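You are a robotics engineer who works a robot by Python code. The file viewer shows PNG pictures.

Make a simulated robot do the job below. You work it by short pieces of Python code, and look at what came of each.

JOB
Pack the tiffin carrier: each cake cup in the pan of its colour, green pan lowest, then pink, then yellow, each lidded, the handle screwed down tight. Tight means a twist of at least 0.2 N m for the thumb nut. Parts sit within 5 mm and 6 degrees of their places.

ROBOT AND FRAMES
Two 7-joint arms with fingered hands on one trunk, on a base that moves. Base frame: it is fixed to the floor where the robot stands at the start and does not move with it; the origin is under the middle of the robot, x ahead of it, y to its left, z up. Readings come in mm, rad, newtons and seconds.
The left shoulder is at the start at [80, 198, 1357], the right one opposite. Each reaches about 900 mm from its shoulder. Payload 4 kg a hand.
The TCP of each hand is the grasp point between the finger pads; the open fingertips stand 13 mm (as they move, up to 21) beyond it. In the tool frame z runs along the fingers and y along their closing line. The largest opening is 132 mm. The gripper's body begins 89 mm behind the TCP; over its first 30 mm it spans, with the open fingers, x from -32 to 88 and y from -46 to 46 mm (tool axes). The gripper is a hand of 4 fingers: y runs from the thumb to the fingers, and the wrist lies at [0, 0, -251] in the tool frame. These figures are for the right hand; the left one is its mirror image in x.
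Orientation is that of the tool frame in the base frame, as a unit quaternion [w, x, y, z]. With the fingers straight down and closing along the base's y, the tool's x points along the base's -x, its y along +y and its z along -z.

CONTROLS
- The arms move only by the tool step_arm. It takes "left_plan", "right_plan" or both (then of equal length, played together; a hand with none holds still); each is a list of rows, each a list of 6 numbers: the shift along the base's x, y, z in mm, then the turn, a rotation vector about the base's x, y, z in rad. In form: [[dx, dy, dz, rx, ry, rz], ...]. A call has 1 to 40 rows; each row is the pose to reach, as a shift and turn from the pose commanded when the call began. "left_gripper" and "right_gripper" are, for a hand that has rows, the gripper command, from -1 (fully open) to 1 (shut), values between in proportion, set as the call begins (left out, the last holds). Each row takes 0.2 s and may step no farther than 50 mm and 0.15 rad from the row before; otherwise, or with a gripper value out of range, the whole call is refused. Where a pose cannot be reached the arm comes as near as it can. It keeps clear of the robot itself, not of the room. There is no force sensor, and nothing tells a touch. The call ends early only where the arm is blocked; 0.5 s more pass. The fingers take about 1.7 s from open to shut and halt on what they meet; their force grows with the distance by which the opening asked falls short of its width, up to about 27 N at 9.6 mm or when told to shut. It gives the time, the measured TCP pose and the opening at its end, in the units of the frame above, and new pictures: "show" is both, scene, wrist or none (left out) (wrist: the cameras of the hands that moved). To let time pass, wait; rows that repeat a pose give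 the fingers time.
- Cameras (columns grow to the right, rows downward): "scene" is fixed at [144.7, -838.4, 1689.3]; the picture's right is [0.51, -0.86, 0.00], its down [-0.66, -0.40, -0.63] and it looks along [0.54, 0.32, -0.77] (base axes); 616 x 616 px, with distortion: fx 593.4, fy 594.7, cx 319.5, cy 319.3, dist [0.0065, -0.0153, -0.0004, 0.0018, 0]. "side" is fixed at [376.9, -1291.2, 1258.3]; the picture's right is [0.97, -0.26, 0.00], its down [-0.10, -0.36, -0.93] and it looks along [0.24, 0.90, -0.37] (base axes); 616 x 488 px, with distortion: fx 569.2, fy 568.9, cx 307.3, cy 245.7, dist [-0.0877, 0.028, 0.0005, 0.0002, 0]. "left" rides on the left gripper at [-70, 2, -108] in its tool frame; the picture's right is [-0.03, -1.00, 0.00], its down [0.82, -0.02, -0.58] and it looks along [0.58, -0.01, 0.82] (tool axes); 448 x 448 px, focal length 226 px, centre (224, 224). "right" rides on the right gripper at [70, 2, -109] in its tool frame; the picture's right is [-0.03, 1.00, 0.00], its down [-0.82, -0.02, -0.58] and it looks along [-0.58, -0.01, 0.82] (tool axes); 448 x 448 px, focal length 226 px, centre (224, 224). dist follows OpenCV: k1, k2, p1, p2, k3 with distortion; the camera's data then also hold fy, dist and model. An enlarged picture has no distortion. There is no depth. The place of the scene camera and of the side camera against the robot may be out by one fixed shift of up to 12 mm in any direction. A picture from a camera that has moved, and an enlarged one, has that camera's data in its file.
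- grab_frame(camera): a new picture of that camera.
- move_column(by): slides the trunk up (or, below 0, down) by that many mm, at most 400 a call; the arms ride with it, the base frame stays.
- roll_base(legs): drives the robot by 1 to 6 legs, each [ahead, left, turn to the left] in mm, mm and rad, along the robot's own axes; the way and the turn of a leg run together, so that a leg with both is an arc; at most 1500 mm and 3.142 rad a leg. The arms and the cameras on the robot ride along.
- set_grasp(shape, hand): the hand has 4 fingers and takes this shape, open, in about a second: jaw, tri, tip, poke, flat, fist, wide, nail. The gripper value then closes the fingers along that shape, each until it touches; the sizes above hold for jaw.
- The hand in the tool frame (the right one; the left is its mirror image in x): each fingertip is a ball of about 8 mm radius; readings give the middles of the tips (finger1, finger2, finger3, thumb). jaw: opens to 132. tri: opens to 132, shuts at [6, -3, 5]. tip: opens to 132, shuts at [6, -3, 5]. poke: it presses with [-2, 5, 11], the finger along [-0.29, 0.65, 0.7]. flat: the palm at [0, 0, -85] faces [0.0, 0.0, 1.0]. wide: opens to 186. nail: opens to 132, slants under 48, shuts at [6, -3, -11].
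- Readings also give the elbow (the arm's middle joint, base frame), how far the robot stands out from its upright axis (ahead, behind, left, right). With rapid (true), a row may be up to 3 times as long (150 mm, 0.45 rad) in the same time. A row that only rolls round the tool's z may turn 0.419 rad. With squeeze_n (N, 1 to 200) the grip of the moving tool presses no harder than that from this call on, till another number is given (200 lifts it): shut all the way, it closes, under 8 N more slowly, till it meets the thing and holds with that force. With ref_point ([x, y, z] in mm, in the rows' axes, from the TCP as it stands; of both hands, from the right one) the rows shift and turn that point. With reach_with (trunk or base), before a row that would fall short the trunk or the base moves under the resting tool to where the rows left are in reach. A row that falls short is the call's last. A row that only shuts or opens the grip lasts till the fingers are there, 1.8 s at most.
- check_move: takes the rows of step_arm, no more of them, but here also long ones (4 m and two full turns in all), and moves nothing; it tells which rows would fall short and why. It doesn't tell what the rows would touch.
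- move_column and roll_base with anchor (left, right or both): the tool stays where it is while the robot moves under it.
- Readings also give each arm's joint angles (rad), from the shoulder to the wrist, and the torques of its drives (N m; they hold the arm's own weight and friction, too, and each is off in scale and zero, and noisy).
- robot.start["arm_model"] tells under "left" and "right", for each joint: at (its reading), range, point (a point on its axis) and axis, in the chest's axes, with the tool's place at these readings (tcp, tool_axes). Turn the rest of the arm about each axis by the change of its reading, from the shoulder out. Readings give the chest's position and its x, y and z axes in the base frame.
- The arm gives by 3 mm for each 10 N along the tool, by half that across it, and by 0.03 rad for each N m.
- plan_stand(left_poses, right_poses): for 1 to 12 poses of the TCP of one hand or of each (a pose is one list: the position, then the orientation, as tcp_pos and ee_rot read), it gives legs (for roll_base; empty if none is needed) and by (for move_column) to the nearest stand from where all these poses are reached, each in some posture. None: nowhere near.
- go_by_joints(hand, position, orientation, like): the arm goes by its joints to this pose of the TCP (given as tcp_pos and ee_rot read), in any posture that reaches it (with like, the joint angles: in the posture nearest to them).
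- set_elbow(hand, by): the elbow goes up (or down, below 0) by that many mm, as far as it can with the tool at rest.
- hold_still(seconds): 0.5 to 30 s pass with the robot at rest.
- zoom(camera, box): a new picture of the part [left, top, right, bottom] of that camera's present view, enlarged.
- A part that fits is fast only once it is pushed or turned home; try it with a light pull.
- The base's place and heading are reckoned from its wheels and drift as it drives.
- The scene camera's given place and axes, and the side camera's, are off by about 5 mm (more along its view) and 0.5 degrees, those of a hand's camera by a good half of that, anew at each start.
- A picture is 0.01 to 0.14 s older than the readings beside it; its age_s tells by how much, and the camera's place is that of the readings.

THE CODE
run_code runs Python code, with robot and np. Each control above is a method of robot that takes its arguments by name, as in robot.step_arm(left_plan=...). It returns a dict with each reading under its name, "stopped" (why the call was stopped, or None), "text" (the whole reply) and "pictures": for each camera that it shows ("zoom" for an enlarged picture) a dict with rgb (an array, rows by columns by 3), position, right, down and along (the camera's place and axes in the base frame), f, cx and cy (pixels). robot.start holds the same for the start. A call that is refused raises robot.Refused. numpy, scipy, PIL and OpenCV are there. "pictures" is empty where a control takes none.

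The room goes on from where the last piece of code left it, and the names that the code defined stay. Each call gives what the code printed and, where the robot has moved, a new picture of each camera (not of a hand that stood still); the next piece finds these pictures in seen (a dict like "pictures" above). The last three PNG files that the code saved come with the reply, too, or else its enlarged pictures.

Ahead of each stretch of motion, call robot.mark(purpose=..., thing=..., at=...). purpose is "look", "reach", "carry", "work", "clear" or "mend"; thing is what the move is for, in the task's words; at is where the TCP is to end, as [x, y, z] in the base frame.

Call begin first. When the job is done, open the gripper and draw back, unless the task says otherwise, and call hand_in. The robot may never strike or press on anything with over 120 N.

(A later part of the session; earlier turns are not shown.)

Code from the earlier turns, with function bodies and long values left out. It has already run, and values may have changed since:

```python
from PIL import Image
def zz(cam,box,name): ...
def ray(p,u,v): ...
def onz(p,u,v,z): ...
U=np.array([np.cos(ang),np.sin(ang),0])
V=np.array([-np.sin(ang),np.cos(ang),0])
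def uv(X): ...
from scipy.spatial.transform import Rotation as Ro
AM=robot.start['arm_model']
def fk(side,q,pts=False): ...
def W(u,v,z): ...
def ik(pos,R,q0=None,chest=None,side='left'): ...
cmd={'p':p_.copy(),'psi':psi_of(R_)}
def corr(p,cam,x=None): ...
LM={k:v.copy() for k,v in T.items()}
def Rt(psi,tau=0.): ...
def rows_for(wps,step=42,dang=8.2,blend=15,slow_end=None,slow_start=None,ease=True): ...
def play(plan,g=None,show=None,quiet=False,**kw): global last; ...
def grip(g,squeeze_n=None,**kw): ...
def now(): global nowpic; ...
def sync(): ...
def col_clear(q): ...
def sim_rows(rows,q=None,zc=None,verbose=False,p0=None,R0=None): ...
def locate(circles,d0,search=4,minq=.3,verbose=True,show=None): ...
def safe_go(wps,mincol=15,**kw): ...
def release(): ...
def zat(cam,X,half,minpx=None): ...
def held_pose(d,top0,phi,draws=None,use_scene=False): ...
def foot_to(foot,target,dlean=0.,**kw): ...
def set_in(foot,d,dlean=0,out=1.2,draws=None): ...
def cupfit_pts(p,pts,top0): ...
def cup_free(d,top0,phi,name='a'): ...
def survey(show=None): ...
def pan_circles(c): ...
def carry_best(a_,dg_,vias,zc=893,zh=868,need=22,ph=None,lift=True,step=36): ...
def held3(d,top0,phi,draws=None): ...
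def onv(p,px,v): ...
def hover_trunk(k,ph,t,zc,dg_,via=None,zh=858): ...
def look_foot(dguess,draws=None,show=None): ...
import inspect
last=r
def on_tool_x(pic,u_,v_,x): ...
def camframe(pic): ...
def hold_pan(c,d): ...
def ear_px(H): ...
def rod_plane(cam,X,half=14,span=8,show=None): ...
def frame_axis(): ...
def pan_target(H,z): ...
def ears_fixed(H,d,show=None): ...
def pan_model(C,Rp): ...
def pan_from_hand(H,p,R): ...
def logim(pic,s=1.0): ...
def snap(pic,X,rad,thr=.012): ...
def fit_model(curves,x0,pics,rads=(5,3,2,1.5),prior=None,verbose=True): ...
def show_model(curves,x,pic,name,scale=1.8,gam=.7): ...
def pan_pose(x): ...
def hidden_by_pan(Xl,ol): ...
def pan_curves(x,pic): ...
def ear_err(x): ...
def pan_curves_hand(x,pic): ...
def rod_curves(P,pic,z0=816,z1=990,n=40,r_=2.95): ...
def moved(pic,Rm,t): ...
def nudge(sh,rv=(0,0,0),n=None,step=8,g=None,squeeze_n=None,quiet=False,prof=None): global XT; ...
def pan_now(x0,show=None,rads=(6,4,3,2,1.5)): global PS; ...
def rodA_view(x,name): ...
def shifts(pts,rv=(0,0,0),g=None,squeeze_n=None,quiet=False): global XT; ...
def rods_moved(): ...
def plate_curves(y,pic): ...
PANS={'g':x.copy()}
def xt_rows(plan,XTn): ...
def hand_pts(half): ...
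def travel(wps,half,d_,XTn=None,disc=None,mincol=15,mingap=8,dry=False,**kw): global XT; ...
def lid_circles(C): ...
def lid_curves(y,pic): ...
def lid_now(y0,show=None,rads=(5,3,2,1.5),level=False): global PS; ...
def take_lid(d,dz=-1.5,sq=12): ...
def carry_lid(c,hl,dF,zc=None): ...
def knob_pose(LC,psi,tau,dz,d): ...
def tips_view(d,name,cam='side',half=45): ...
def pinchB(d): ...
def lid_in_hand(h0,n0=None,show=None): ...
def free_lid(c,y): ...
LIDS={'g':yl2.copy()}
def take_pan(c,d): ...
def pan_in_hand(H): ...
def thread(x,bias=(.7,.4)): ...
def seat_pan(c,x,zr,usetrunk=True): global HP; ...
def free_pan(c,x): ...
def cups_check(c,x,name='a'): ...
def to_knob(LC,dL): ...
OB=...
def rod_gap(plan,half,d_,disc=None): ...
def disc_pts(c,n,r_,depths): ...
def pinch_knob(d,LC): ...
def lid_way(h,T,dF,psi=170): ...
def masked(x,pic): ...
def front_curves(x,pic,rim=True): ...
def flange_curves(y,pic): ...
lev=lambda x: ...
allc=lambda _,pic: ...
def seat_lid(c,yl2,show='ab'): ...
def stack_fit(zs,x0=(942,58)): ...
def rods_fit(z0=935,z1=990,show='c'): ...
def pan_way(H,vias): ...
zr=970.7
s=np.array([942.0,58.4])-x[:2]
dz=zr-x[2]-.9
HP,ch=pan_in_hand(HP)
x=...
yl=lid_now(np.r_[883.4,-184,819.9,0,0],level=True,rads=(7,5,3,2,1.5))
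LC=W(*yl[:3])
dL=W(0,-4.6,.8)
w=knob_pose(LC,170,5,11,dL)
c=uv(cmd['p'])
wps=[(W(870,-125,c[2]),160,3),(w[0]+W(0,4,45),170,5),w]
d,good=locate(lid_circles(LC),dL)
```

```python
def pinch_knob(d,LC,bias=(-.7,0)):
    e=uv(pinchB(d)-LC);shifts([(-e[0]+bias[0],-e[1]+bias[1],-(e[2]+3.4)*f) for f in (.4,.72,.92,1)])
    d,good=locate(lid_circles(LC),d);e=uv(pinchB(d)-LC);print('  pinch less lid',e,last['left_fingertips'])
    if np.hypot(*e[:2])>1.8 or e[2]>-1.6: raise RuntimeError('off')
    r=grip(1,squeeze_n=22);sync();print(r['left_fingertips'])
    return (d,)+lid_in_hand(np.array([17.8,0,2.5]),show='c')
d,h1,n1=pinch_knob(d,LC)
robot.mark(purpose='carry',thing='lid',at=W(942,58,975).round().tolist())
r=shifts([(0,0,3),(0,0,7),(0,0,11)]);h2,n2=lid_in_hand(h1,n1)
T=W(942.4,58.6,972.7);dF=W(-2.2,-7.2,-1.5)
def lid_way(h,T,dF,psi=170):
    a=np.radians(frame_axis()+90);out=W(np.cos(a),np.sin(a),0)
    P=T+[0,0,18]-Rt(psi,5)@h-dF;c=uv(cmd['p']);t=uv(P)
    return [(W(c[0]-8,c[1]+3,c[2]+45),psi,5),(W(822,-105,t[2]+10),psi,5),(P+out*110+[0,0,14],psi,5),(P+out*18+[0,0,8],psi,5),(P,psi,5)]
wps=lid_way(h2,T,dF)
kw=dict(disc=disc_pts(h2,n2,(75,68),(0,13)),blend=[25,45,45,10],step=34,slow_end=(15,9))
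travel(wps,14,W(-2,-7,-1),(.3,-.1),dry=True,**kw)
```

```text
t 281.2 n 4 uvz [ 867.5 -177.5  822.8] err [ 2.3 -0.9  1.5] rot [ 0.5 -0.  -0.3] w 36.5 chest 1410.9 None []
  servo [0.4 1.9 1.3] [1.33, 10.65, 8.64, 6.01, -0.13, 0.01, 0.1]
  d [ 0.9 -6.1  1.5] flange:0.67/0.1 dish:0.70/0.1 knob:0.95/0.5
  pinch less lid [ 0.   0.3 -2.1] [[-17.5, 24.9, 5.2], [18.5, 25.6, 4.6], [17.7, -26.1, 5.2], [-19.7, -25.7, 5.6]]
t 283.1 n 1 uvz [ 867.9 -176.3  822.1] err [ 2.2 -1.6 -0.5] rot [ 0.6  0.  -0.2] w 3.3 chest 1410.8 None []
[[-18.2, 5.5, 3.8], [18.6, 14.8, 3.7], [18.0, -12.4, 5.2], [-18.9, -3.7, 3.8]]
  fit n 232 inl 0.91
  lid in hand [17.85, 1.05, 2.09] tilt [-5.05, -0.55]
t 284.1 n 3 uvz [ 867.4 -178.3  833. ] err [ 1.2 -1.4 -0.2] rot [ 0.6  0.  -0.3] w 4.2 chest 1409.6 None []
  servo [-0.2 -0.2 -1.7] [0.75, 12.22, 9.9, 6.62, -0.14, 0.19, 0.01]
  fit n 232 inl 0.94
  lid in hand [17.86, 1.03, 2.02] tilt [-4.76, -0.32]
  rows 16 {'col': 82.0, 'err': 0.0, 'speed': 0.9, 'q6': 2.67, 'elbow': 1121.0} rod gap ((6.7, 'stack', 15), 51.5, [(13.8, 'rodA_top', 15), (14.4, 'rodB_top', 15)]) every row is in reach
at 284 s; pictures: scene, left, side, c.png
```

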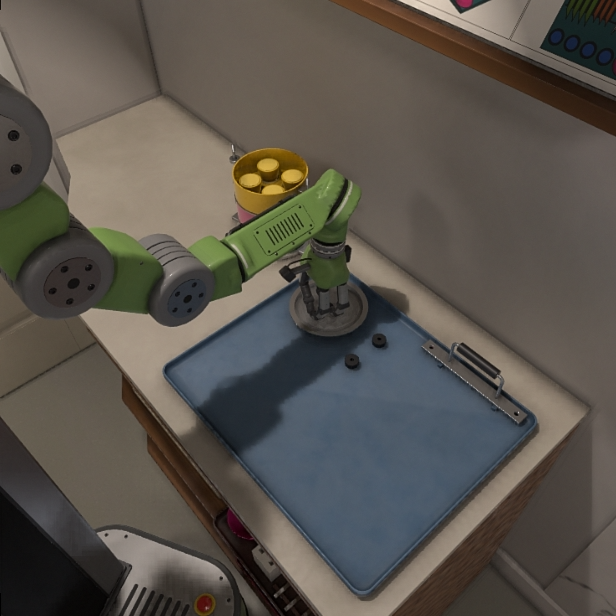

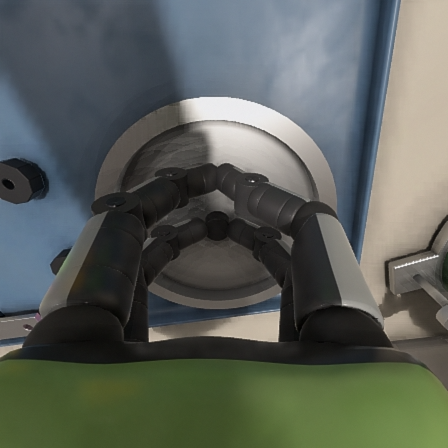

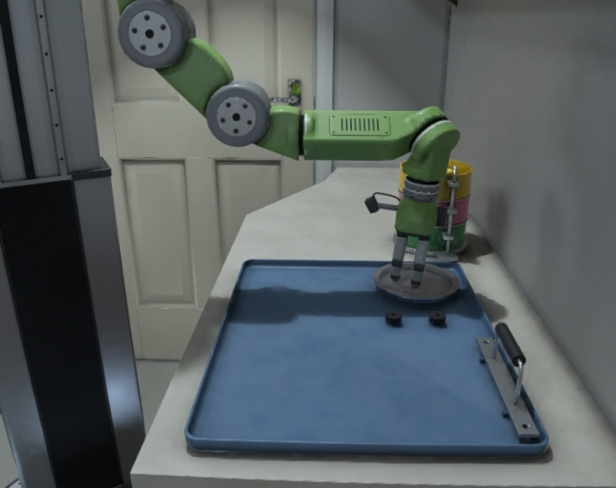

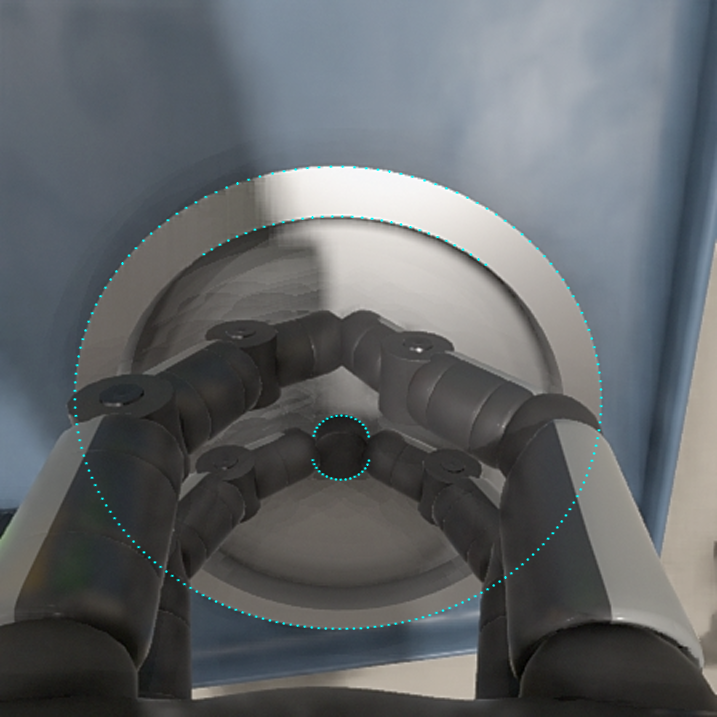

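```python
travel(wps,14,W(-2,-7,-1),(.3,-.1),mingap=5,**kw)
h2,n2=lid_in_hand(h2,n2)
yl2=lid_now(np.r_[uv(T)+[0,0,18],0,0],'ab',rads=(9,7,5,3,2,1.5));print(yl2[:3]-PANS['y'][:3])
PANS['y']=np.r_[942.4,58.5,970.8,103.6,0,0]
if np.linalg.norm(h2-h1)<1 and np.hypot(*(yl2[:2]-PANS['y'][:2]))<5:
    y_=yl2.copy();y_[:2]+=[.4,.6]
    yl2=seat_lid('y',y_)
    if yl2[2]-PANS['y'][2]<2.9 and np.hypot(*yl2[3:])<1: yl2=free_lid('y',yl2);LIDS['y']=yl2.copy()
```

```text
rows 16 {'col': 82.0, 'err': 0.0, 'speed': 0.9, 'q6': 2.67, 'elbow': 1121.0} rod gap ((6.7, 'stack', 15), 51.5, [(13.8, 'rodA_top', 15), (14.4, 'rodB_top', 15)]) every row is in reach
t 287.8 n 16 uvz [928.5  68.4 996.4] err [ 1.1 -1.5  0.6] rot [ 0.6 -0.1 -0.3] w 4.2 chest 1424.0 None []
  servo [ 0.5 -0.5  0.5] col 156 [1.53, 0.6, 0.51, 0.59, 2.3, 2.21, 0.11]
  fit n 228 inl 0.88
  lid in hand [18.0, 0.9, 2.22] tilt [-5.06, -0.66]
  fit n 566 inl 0.88
  lid [943.06, 57.62, 990.11, -0.27, 0.01]
[ 0.3 -1.2 19.6]
t 289.2 n 6 uvz [926.9  69.3 979.9] err [ 0.1 -0.3  1.6] rot [ 0.6 -0.2 -0.3] w 4.2 chest 1423.9 None []
  servo [-1.   1.7  0.3] [0.55, 17.47, 11.12, 6.52, -0.03, 0.02, 0.1]
  fit n 566 inl 0.81
  lid [941.91, 58.61, 973.14, -0.04, 0.08]
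  lid less pan [-0.5  0.1  2.3] [0.55, 17.47, 11.12, 6.52, -0.03, 0.02, 0.1]
t 290.3 n 1 uvz [927.2  70.9 979.6] err [ 1.4 -0.4  0.9] rot [ 0.5 -0.3 -0.2] w 34.7 chest 1423.9 None []
[[-18.1, 25.5, 5.8], [17.2, 27.1, 4.9], [18.1, -26.0, 5.0], [-19.8, -25.8, 6.2]]
  fit n 559 inl 0.83
  lid [942.27, 58.97, 973.1, -0.05, 0.07]
  lid less pan [-0.1  0.5  2.3]
at 290 s; pictures: scene, left, side, a.png, b.png
```

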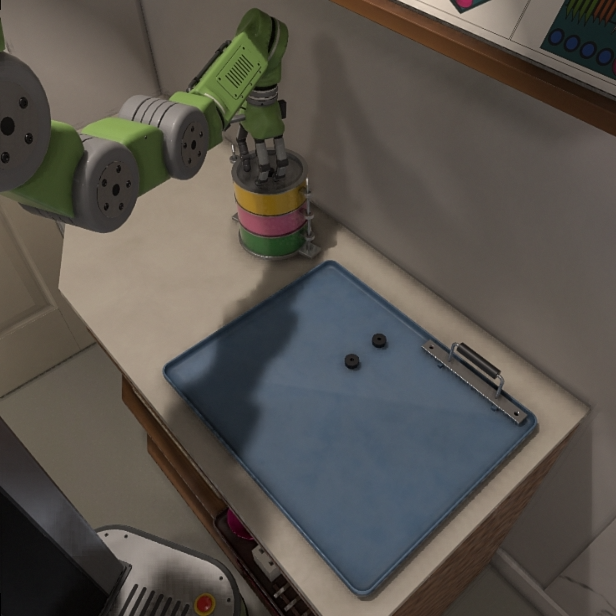

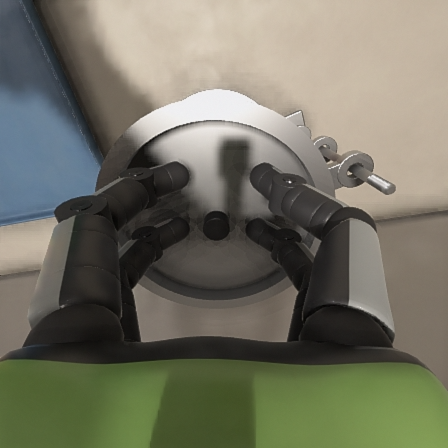

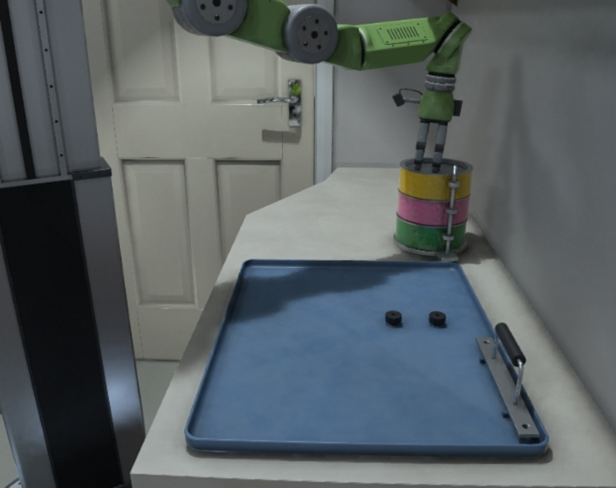

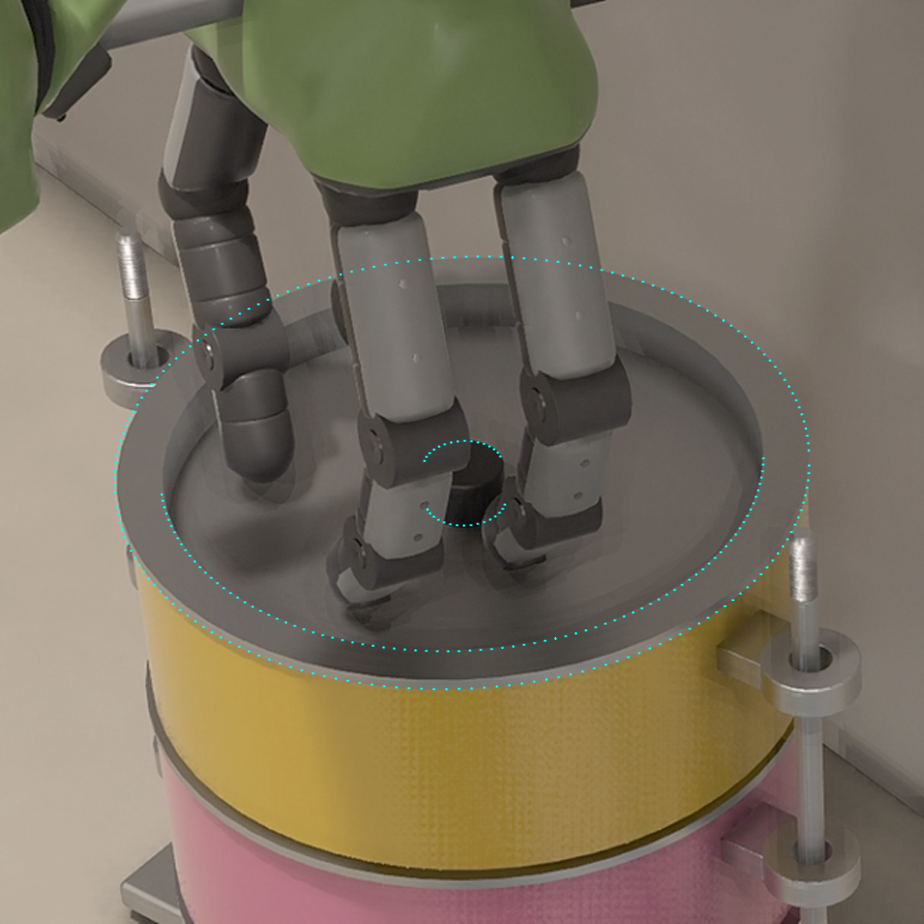

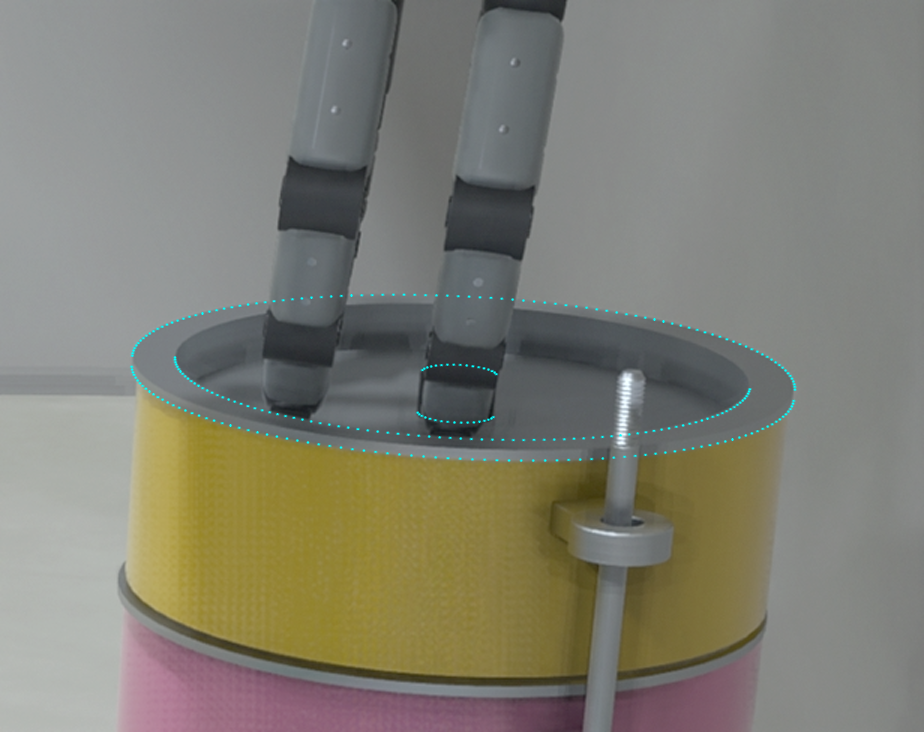

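```python
fs=corr(robot.grab_frame(camera='scene')['pictures']['scene'],'scene');fd=corr(robot.grab_frame(camera='side')['pictures']['side'],'side')
print(uv(fs['position']),uv(fd['position']))
for z in (1340,1370,1400,1430,1460): print(z,[uv(onz(fs,*q,z))[:2].round() for q in ((333,1),(470,67),(614,136))])
for v_ in (-100,100,300,600,900):
    o,dr=ray(fd,452,4);X=o+dr*(v_-o@V)/(dr@V);print(v_,uv(X))
zz('side',[400,0,616,171],'a')
pd=corr(zz('side',[440,310,616,449.4],'b'),'side');ps=corr(zz('scene',[415,320,535,440],'c'),'scene')
```

```text
[ 397.5 -733.6 1680.5] [  752.3 -1094.2  1255. ]
1340 [array([ 943., -119.]), array([ 947., -350.]), array([ 950., -531.])]
1370 [array([ 895., -173.]), array([ 898., -384.]), array([ 901., -549.])]
1400 [array([ 847., -227.]), array([ 850., -418.]), array([ 853., -567.])]
1430 [array([ 799., -281.]), array([ 801., -451.]), array([ 804., -585.])]
1460 [array([ 751., -335.]), array([ 753., -485.]), array([ 755., -603.])]
-100 [ 922.6 -100.  1280. ]
100 [ 956.9  100.  1285. ]
300 [ 991.1  300.  1290. ]
600 [1042.5  600.  1297.5]
900 [1093.9  900.  1305.1]
at 290 s; pictures: a.png, b.png, c.png
```

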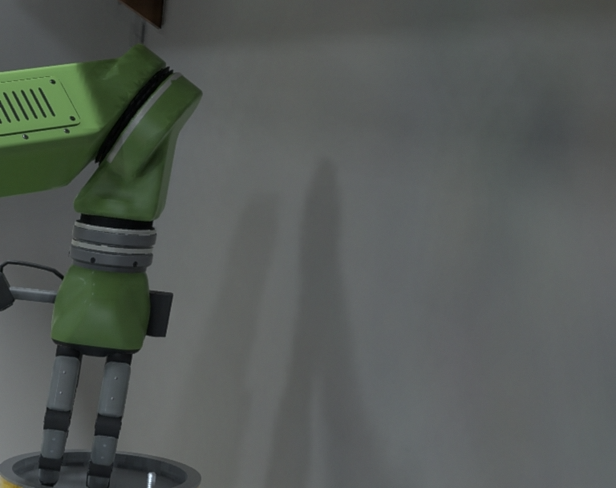

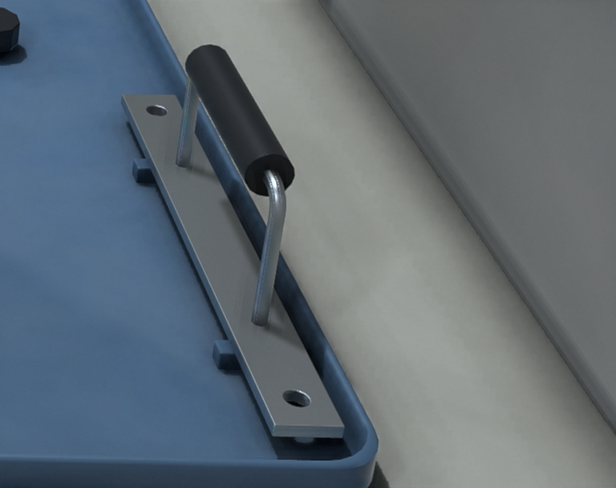

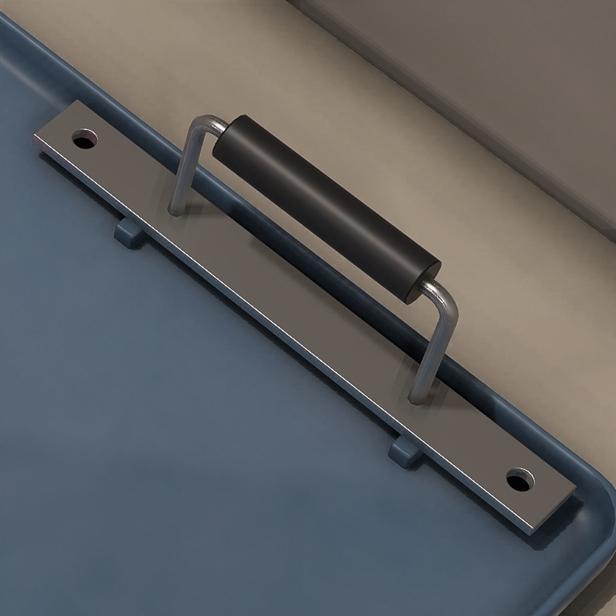

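```python
cmd['lean']=0.
def R3(psi,tau,lean): return Rt(psi,tau)@Ro.from_rotvec([np.radians(lean),0,0]).as_matrix()
def Rc(): return R3(cmd['psi'],cmd['tau'],cmd['lean'])
src=inspect.getsource(rows_for)
src=src.replace("pts=[np.r_[cmd['p'],cmd['psi'],cmd['tau']]]+[np.r_[w[0],w[1],w[2] if len(w)>2 else 0.] for w in wps]","pts=[np.r_[cmd['p'],cmd['psi'],cmd['tau'],cmd['lean']]]+[np.r_[w[0],w[1],w[2],w[3] if len(w)>3 else 0.] for w in wps]")
src=src.replace("np.hypot(dd[:,3],dd[:,4])/dang","(np.hypot(dd[:,3],dd[:,4])**2+dd[:,5]**2+2*abs(dd[:,4]*dd[:,5])*.3)**.5/dang").replace("range(5)","range(6)").replace("R0=Rt(cmd['psi'],cmd['tau'])","R0=Rc()").replace("Rt(q[3],q[4])","R3(q[3],q[4],q[5])")
exec(src)
src=inspect.getsource(play).replace("cmd['psi'],cmd['tau']=end[3],end[4]","cmd['psi'],cmd['tau']=end[3],end[4];cmd['lean']=end[5] if len(end)>5 else cmd['lean']").replace("Rt(cmd['psi'],cmd['tau'])","Rc()");exec(src)
exec(inspect.getsource(sim_rows).replace("Rt(cmd['psi'],cmd['tau'])","Rc()"));exec(inspect.getsource(rod_gap).replace("Rt(cmd['psi'],cmd['tau'])","Rc()"))
HG=dict(gz=53.7,gr=8.7,gl=39.5,post=51.5,L=105.5,w=11,t=4,hr=4.6)
def handle_curves(x,pic,G=None):
    G=G or HG;C,Rp=pan_pose(x);ol=Rp.T@(pic['position']-C);out=[]
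    def line(a,b,n): return np.linspace(a,b,n)
    def cs(n): th=np.linspace(0,2*np.pi,n,endpoint=False);return np.c_[np.cos(th),np.sin(th),0*th]
    L,w,t=G['L'],G['w'],G['t'];sy=np.sign(ol[1]);sx=np.sign(ol[0])
    out+=[line([-L+2,-sy*w,0],[L-2,-sy*w,0],60),line([-L+2,sy*w,-t],[L-2,sy*w,-t],60),line([-L+2,sy*w,0],[L-2,sy*w,0],60)]
    out+=[line([s*L,-w+1,0],[s*L,w-1,0],12) for s in (1,-1)]+[G['hr']*cs(40)+[s*92.4,0,0] for s in (1,-1)]
    v=ol-[0,0,G['gz']];v[0]=0;v/=np.linalg.norm(v);nn=np.cross(v,[1,0,0])
    out+=[line([-G['gl']+2,0,G['gz']]+s*G['gr']*nn,[G['gl']-2,0,G['gz']]+s*G['gr']*nn,30) for s in (1,-1)]
    for s in (1,-1):
        v=ol-[s*G['post'],0,0];v[2]=0;nn=np.cross(v/np.linalg.norm(v),[0,0,1])
        out+=[line([s*G['post'],0,5]+k*2.7*nn,[s*G['post'],0,42]+k*2.7*nn,14) for k in (1,-1)]
    res=[]
    for i,X in enumerate(out):
        vis=np.ones(len(X),bool)
        if i not in (7,8):
            Q=X[:,None]+(ol-X)[:,None]/np.linalg.norm(ol-X,axis=1)[:,None,None]*np.linspace(1,180,120)[None,:,None]
            vis=~((abs(Q[...,0])<G['gl']+1)&(np.hypot(Q[...,1],Q[...,2]-G['gz'])<G['gr']+1)).any(1)
        res.append((C+X@Rp.T,vis))
    return res
x0=np.r_[uv((LM['h1']+LM['h2'])/2),91.7,0,0]
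pics=[corr(zat(c,W(*x0[:3])+[0,0,20],h_),c) for c,h_ in (('scene',100),('side',75))]
keys=['gz','gr','gl','post','L','w','t','hr']
xx=fit_model(lambda x,pic:handle_curves(x[:6],pic,dict(zip(keys,x[6:]))),np.r_[x0,[HG[k] for k in keys]],pics,rads=(5,3,2,1.5),prior=lambda x:np.r_[x[4:6]*5,(x[8]-39.5)*5])
HG=dict(zip(keys,xx[6:]));xh=xx[:6];print(xh.round(2).tolist(),{k:round(float(v),2) for k,v in HG.items()})
show_model(handle_curves,xh,pics[0],'a',1.6);show_model(handle_curves,xh,pics[1],'b',1.6);
```

```text
fit n 713 inl 0.97
[967.12, -467.3, 819.94, 91.54, -0.31, 0.21] {'gz': 54.03, 'gr': 8.6, 'gl': 39.5, 'post': 51.21, 'L': 106.01, 'w': 11.79, 't': 4.34, 'hr': 4.12}
at 290 s; pictures: a.png, b.png
```

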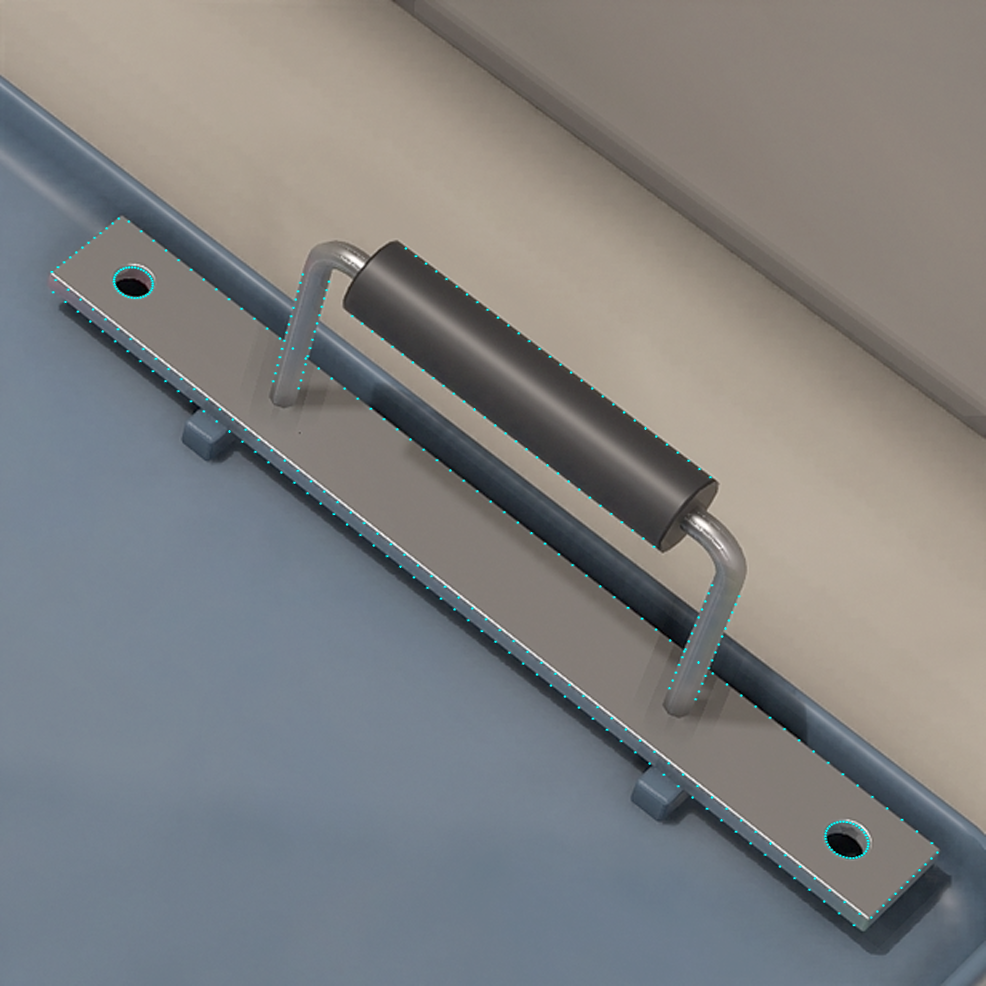

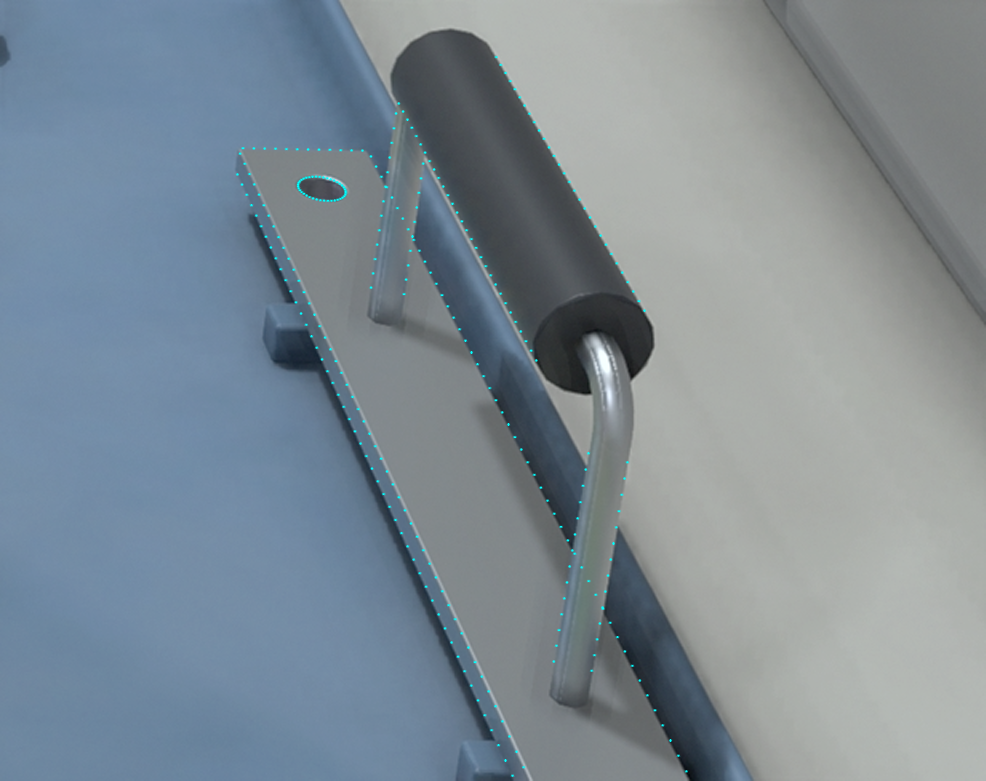

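```python
sg=1 if (R3(91.5,0,35)[:,2]@U)>0 else -1;LE=35*sg;print(LE,uv(R3(91.5,0,LE)[:,2]))
Ch,Rh=pan_pose(np.r_[xh[:4],0,0]);GX=Ch+[0,0,HG['gz']];psH=xh[3]
RH=R3(psH,0,LE);TH=GX-RH@np.array([5,0,3.]);print(uv(TH))
dH=W(1.5,1,1);OB['stack'][2]=973.5;OB.pop('lids');SKIP={k for k in OB if k.startswith('grip')}
c=uv(cmd['p'])
wps=[(W(c[0]-4,c[1]-3,c[2]+48),168,5,0),(W(900,-130,c[2]+50),140,3,LE*.35),(TH-RH[:,2]*85-dH,psH,0,LE),(TH-RH[:,2]*28-dH,psH,0,LE)]
kw=dict(blend=[22,70,35],step=46)
travel(wps,[26,32],W(-1,-6,-2),(0,0),dry=True,**kw)
pl=rows_for(wps,**kw);res,q1=sim_rows(pl[0]);print(q1.round(2).tolist())
Cc=np.array(last['chest position']);A=np.array(last['chest axes']).T
for P,ps_ in ((TH,psH),(W(941.8,63,1062),103.9),(W(941.8,63,1034),103.9)):
    q1,e=ik(P,R3(ps_,0,LE),q0=q1);J=fk('left',q1,True)[2];print(round(e,1),q1.round(2).tolist(),col_clear(q1).round(),[uv(Cc+A@j).round().tolist() for j in J[[3,5]]])
print(AM['left']['range'])
```

```text
35 [ 0.6  0.  -0.8]
[ 965.3 -462.4  876.4]
  rows 17 {'col': 72.0, 'err': 0.0, 'speed': 0.91, 'q6': 2.4, 'elbow': 1136.0} rod gap ((-9.2, 'stack', 0), 69.0, [(21.0, 'rodA_top', 0), (26.7, 'rodB_top', 4)]) every row is in reach
[0.41, 0.08, 0.51, 0.99, 2.37, 1.31, 0.39]
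0.0 [0.43, 0.18, 0.43, 0.89, 2.4, 1.2, 0.44] 149.0 [[574.0, -294.0, 1141.0], [821.0, -466.0, 1082.0]]
0.0 [1.62, -0.06, 0.87, 1.23, 2.8, 1.74, -0.84] 111.0 [[560.0, -131.0, 1165.0], [802.0, 28.0, 1268.0]]
0.0 [1.62, -0.07, 0.82, 1.22, 2.84, 1.65, -0.82] 111.0 [[555.0, -134.0, 1157.0], [802.0, 28.0, 1240.0]]
[[-1.8675, 1.8675], [-1.15192, 2.16421], [-0.45379, 1.65806], [0.03491, 2.56563], [-2.86234, 2.86234], [-2.86234, 2.86234], [-3.00197, 3.00197]]
at 290 s; pictures: scene, side
```

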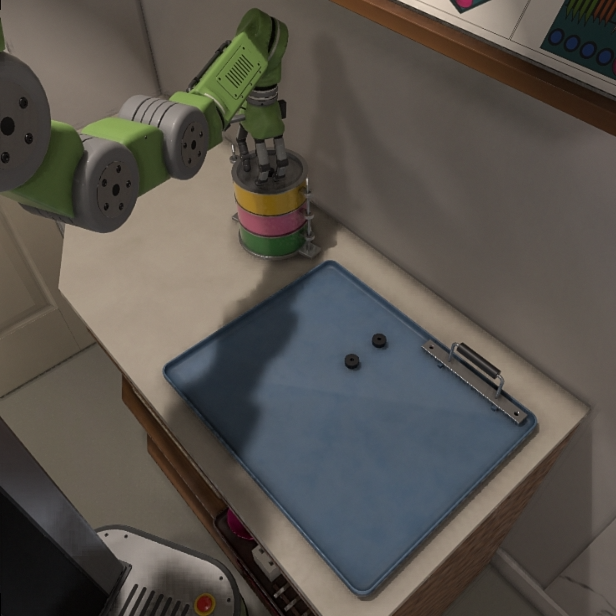

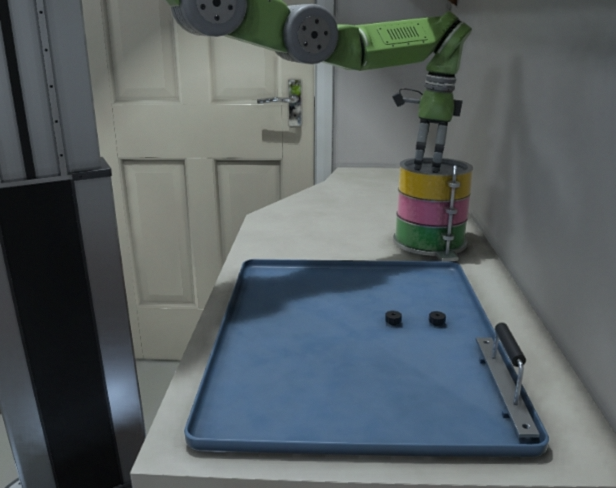

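```python
exec(inspect.getsource(rod_gap).replace("for k,(c_,r_,zt) in obs.items():","for k,(c_,r_,zt) in obs.items():\n                if i<FROM.get(k,0): continue"))
FROM={'stack':2};LE=26.
RH=R3(psH,0,LE);TH=GX-RH@np.array([5,0,3.])
wps=[(W(c[0]-3,c[1]-2,c[2]+48),168,5,0),(W(900,-130,c[2]+48),140,3,LE*.35),(TH-RH[:,2]*80-dH,psH,0,LE),(TH-RH[:,2]*26-dH,psH,0,LE)]
robot.mark(purpose='reach',thing='handle',at=TH.round().tolist())
travel(wps,[26,32],W(-1,-6,-2),(0,0),g=1-44/93,**kw);FROM={}
def handle_hand(x0,rads=(12,8,5,3,2,1.5),show=None):
    now();pics=[corr(robot.zoom(camera='left',box=b)['pictures']['zoom'],'left') for b in ([100,0,340,240],[110,110,350,350])]
    x=fit_model(handle_curves,x0,pics,rads=rads)
    if show: Image.fromarray(np.hstack([show_model(handle_curves,x,q,None,1.5) for q in pics])).save(show+'.png')
    return x
xr=handle_hand(np.r_[xh[:3]-uv(dH),xh[3],0,0],show='a');print(xr.round(2).tolist(),xh.round(2).tolist())
d=W(*(xh[:3]-xr[:3]));print(uv(d),last['left_fingertips']);tips_view(d,'b',half=70);tips_view(d,'c','scene',70)
```

```text
Traceback (most recent call last):
  File "code166", line 1, in <module>
    exec(inspect.getsource(rod_gap).replace("for k,(c_,r_,zt) in obs.items():","for k,(c_,r_,zt) in obs.items():\n                if i<FROM.get(k,0): continue"))
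         ~~~~~~~~~~~~~~~~~^^^^^^^^^
OSError: could not get source code
at 290 s; pictures: none, as the robot has not moved
```

```python
FROM={}
def rod_gap(plan,half,d_,disc=None):
    rows,_=plan;R0=Rc();halves=half if isinstance(half,(list,tuple)) else [half]
    Hs=np.concatenate([hand_pts(h) for h in halves]);best={};wall=1e9;prev=np.zeros(6)
    if disc is not None: Hs=np.r_[Hs,disc]
    obs={k:v for k,v in OB.items() if k not in SKIP};obs.update({k:[LM[k],3,994.5] for k in ('rodA_top','rodB_top') if k not in SKIP})
    if 'stack' in obs: obs['stack']=[(LM['rodA_top']+LM['rodB_top'])/2]+OB['stack'][1:]
    for i,w in enumerate(rows):
        for f in (.25,.5,.75,1):
            w_=prev+(np.array(w)-prev)*f;X=cmd['p']+d_+w_[:3]+Hs[:,:3]@(Ro.from_rotvec(w_[3:]).as_matrix()@R0).T
            wall=min(wall,(1069-X@U-Hs[:,3]).min())
            for k,(c_,r_,zt) in obs.items():
                if i<FROM.get(k,0): continue
                a=np.hypot(*(X[:,:2]-c_[:2]).T)-r_;b=X[:,2]-zt
                g_=(np.where((a<0)&(b<0),np.maximum(a,b),np.hypot(np.maximum(a,0),np.maximum(b,0)))-Hs[:,3]).min()
                if g_<best.get(k,(1e9,))[0]: best[k]=(round(float(g_),1),k,i)
        prev=np.array(w)
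    o=sorted(best.values());return o[0],round(float(wall),1),o[1:3]
FROM={'stack':2};LE=26.
RH=R3(psH,0,LE);TH=GX-RH@np.array([5,0,3.])
wps=[(W(c[0]-3,c[1]-2,c[2]+48),168,5,0),(W(900,-130,c[2]+48),140,3,LE*.35),(TH-RH[:,2]*80-dH,psH,0,LE),(TH-RH[:,2]*26-dH,psH,0,LE)]
robot.mark(purpose='reach',thing='handle',at=TH.round().tolist())
travel(wps,[26,32],W(-1,-6,-2),(0,0),g=1-44/93,**kw);FROM={}
def handle_hand(x0,rads=(12,8,5,3,2,1.5),show=None):
    now();pics=[corr(robot.zoom(camera='left',box=b)['pictures']['zoom'],'left') for b in ([100,0,340,240],[110,110,350,350])]
    x=fit_model(handle_curves,x0,pics,rads=rads)
    if show: Image.fromarray(np.hstack([show_model(handle_curves,x,q,None,1.5) for q in pics])).save(show+'.png')
    return x
xr=handle_hand(np.r_[xh[:3]-uv(dH),xh[3],0,0],show='a');print(xr.round(2).tolist(),xh.round(2).tolist())
d=W(*(xh[:3]-xr[:3]));print(uv(d),last['left_fingertips']);tips_view(d,'b',half=70);tips_view(d,'c','scene',70)
```

```text
rows 17 {'col': 82.0, 'err': 0.0, 'speed': 0.87, 'q6': 2.42, 'elbow': 1154.0} rod gap ((21.0, 'rodA_top', 0), 69.0, [(24.7, 'rodB_top', 4), (28.0, 'stack', 2)]) every row is in reach
t 294.6 n 17 uvz [ 953.9 -464.   897.7] err [ 1.1 -0.4 -1.3] rot [-0.  -0.3 -0. ] w 43.3 chest 1422.4 None []
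  servo [ 0.9  0.6 -1.6] col 154 [0.46, 0.21, 0.46, 0.94, 2.45, 1.46, 0.23]
  fit n 563 inl 0.85
[969.57, -467.74, 818.83, 91.58, -0.06, -0.37] [967.12, -467.3, 819.94, 91.54, -0.31, 0.21]
[-2.5  0.4  1.1] [[-18.0, 30.1, 4.6], [18.5, 31.5, 5.9], [18.4, -29.5, 5.3], [-19.3, -29.5, 5.0]]
at 295 s; pictures: scene, left, side, a.png, b.png, c.png
```

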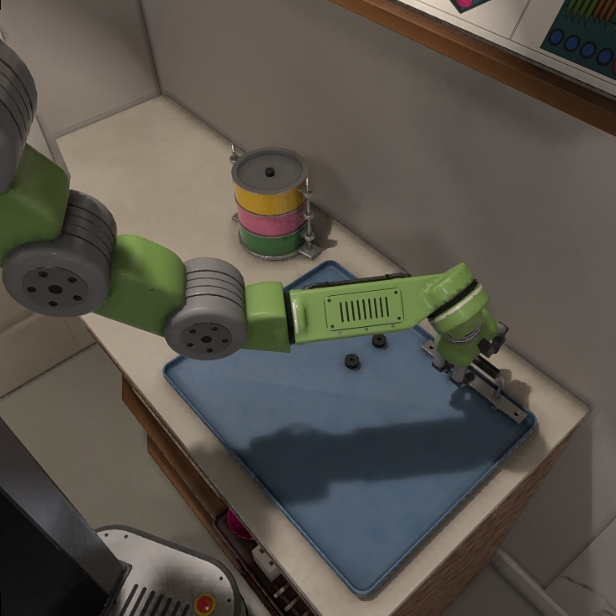

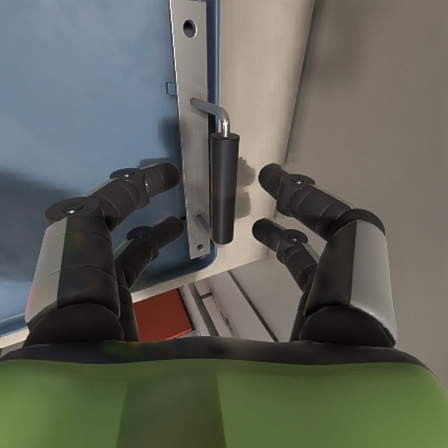

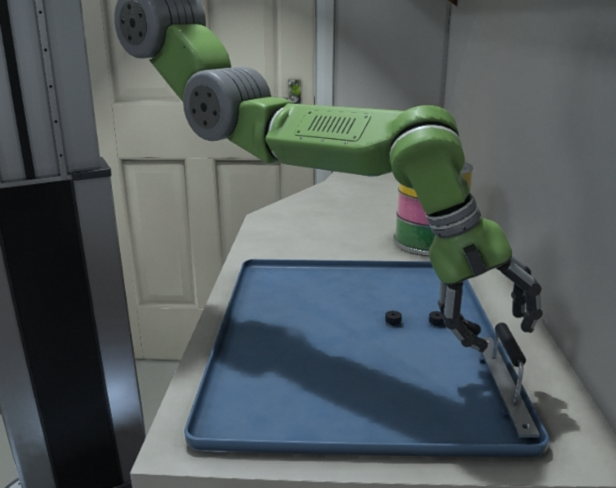

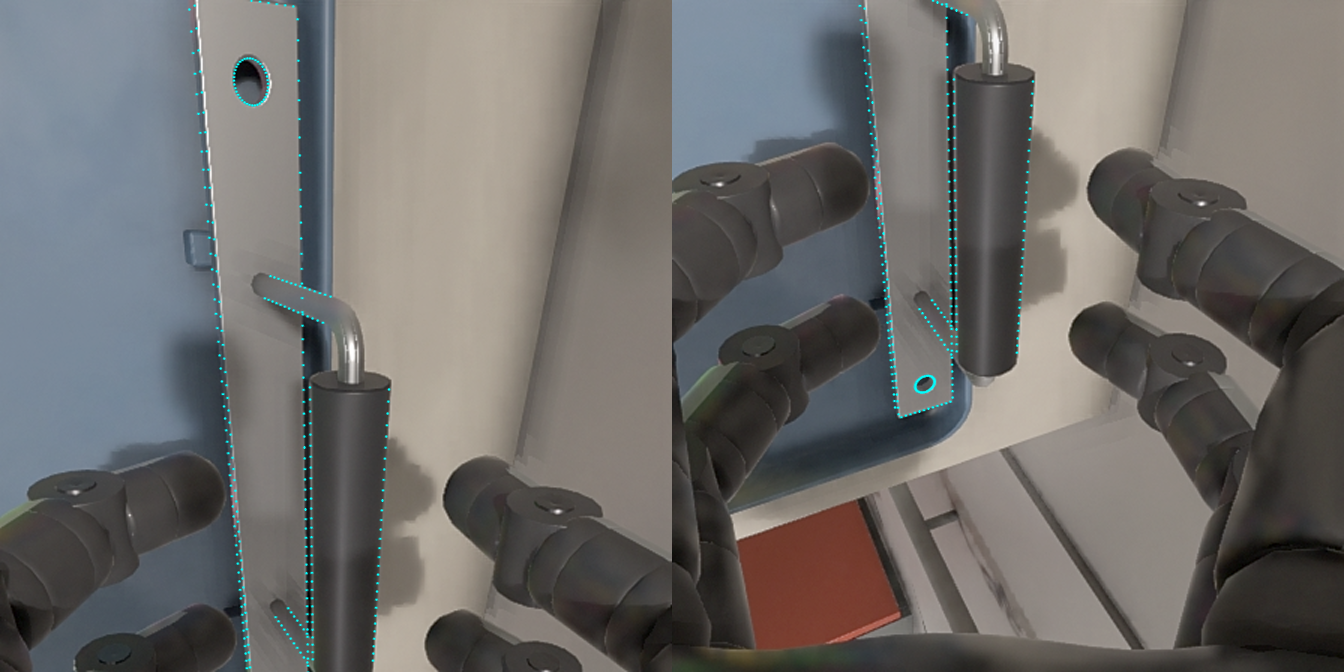

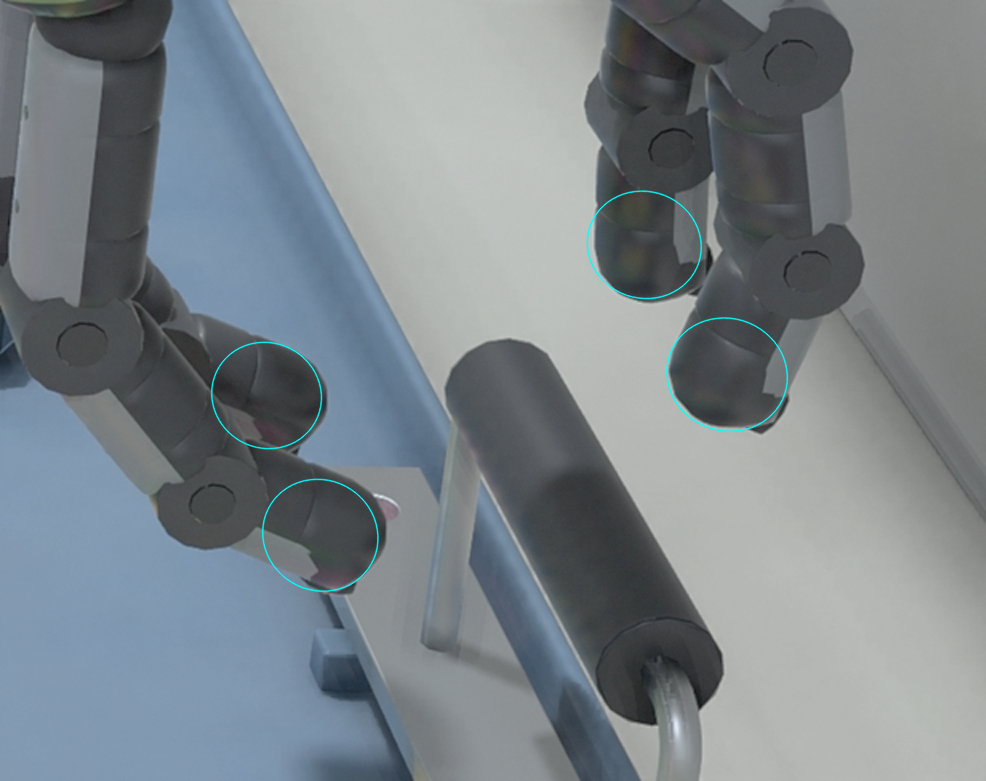

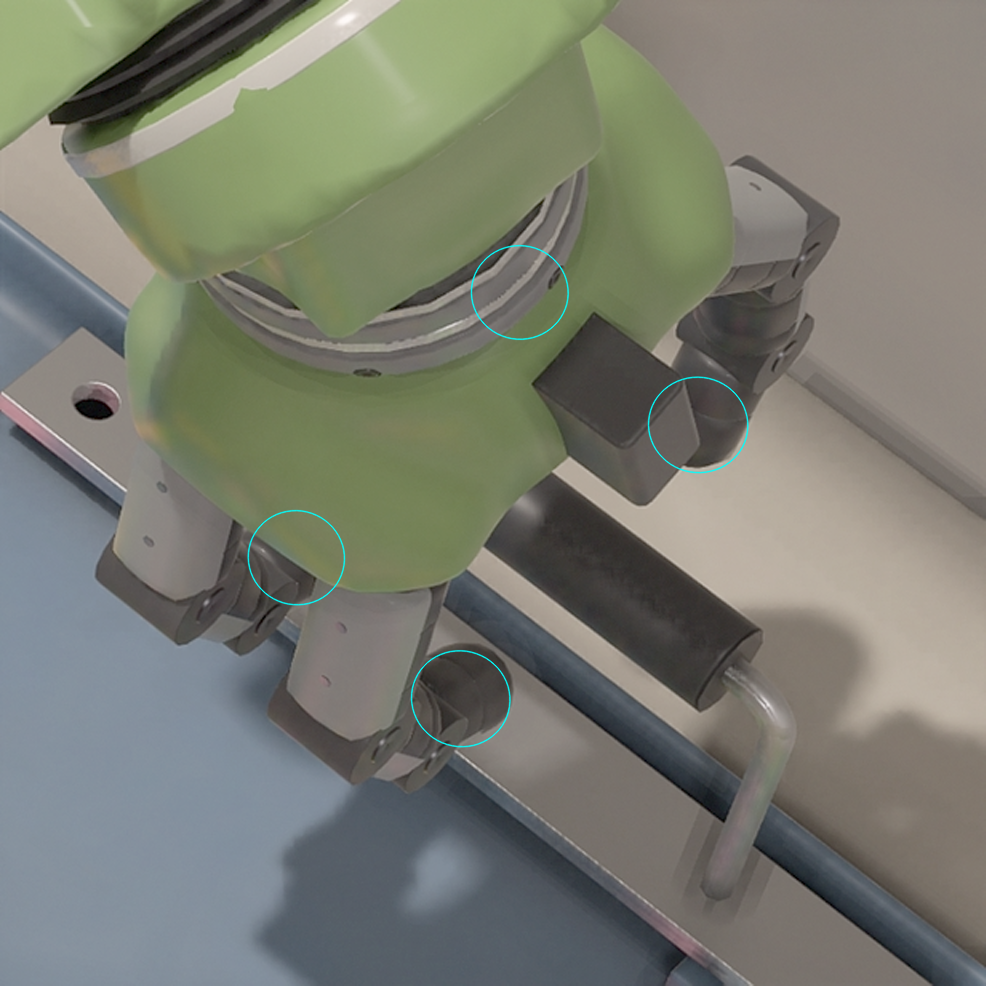

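```python
p,R=now();pt=p+d+W(.6,0,0);pic=corr(zat('side',(p+d+np.array(last['left_fingertips'])@R.T).mean(0),70),'side')
for nm,px,x_ in [('PIP',(82,345),28),('DIP',(212,503),27),('tip',(328,537),18),('PIP',(790,62),28),('DIP',(807,270),27),('tip',(724,375),18)]: print(nm,on_tool_x(pic,px[0]/1.6,px[1]/1.6,x_))
Cr,Rr=pan_pose(xr);G_=Cr+Rr[:,2]*HG['gz']
safe_go([(G_-R@np.array([5,0,3.]),psH,0,LE)])
xr=handle_hand(xr,rads=(8,5,3,2,1.5));p,R=now();Cr,Rr=pan_pose(xr);g_=R.T@(Cr+Rr[:,2]*HG['gz']-p);print('grip in hand',g_)
if abs(g_[1])<2.2 and 0<g_[2]<5:
    r=grip(1,squeeze_n=22);sync();print(r['left_fingertips'])
    xr=handle_hand(xr,rads=(8,5,3,2,1.5),show='a');p,R=now();Cr,Rr=pan_pose(xr);HH=(R.T@(Cr-p),R.T@Rr);print(xr.round(2).tolist(),R.T@(Cr+Rr[:,2]*HG['gz']-p))
    zz('side',[430,280,580,399],'b')
```

```text
PIP [ 28.   51.3 -44.5]
DIP [ 27.   44.1 -11.9]
tip [18.  31.1  6.7]
PIP [ 28.  -51.1 -44.8]
DIP [ 27.  -43.2 -12.2]
tip [ 18.  -28.6   5.2]
t 296.3 n 3 uvz [ 968.1 -465.1  876.1] err [ 0.3 -2.4  0.5] rot [-0.  -0.3 -0. ] w 43.3 chest 1422.4 None []
  servo [ 0.  -0.4 -0.8] col 168 158.0 [0.47, 0.3, 0.38, 0.84, 2.48, 1.35, 0.28]
  fit n 463 inl 0.87
grip in hand [4.1 0.1 3. ]
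t 297.8 n 1 uvz [ 967.9 -465.1  876. ] err [ 0.2 -2.   1.2] rot [-0.  -0.3 -0. ] w 12.2 chest 1422.4 None []
[[-17.8, 14.0, 5.5], [17.9, 15.2, 5.1], [18.1, -14.5, 5.2], [-19.4, -12.5, 4.7]]
  fit n 458 inl 0.88
[968.19, -467.28, 817.96, 92.41, -0.13, 0.07] [4.1 0.8 2.6]
at 298 s; pictures: scene, left, side, a.png, b.png
```

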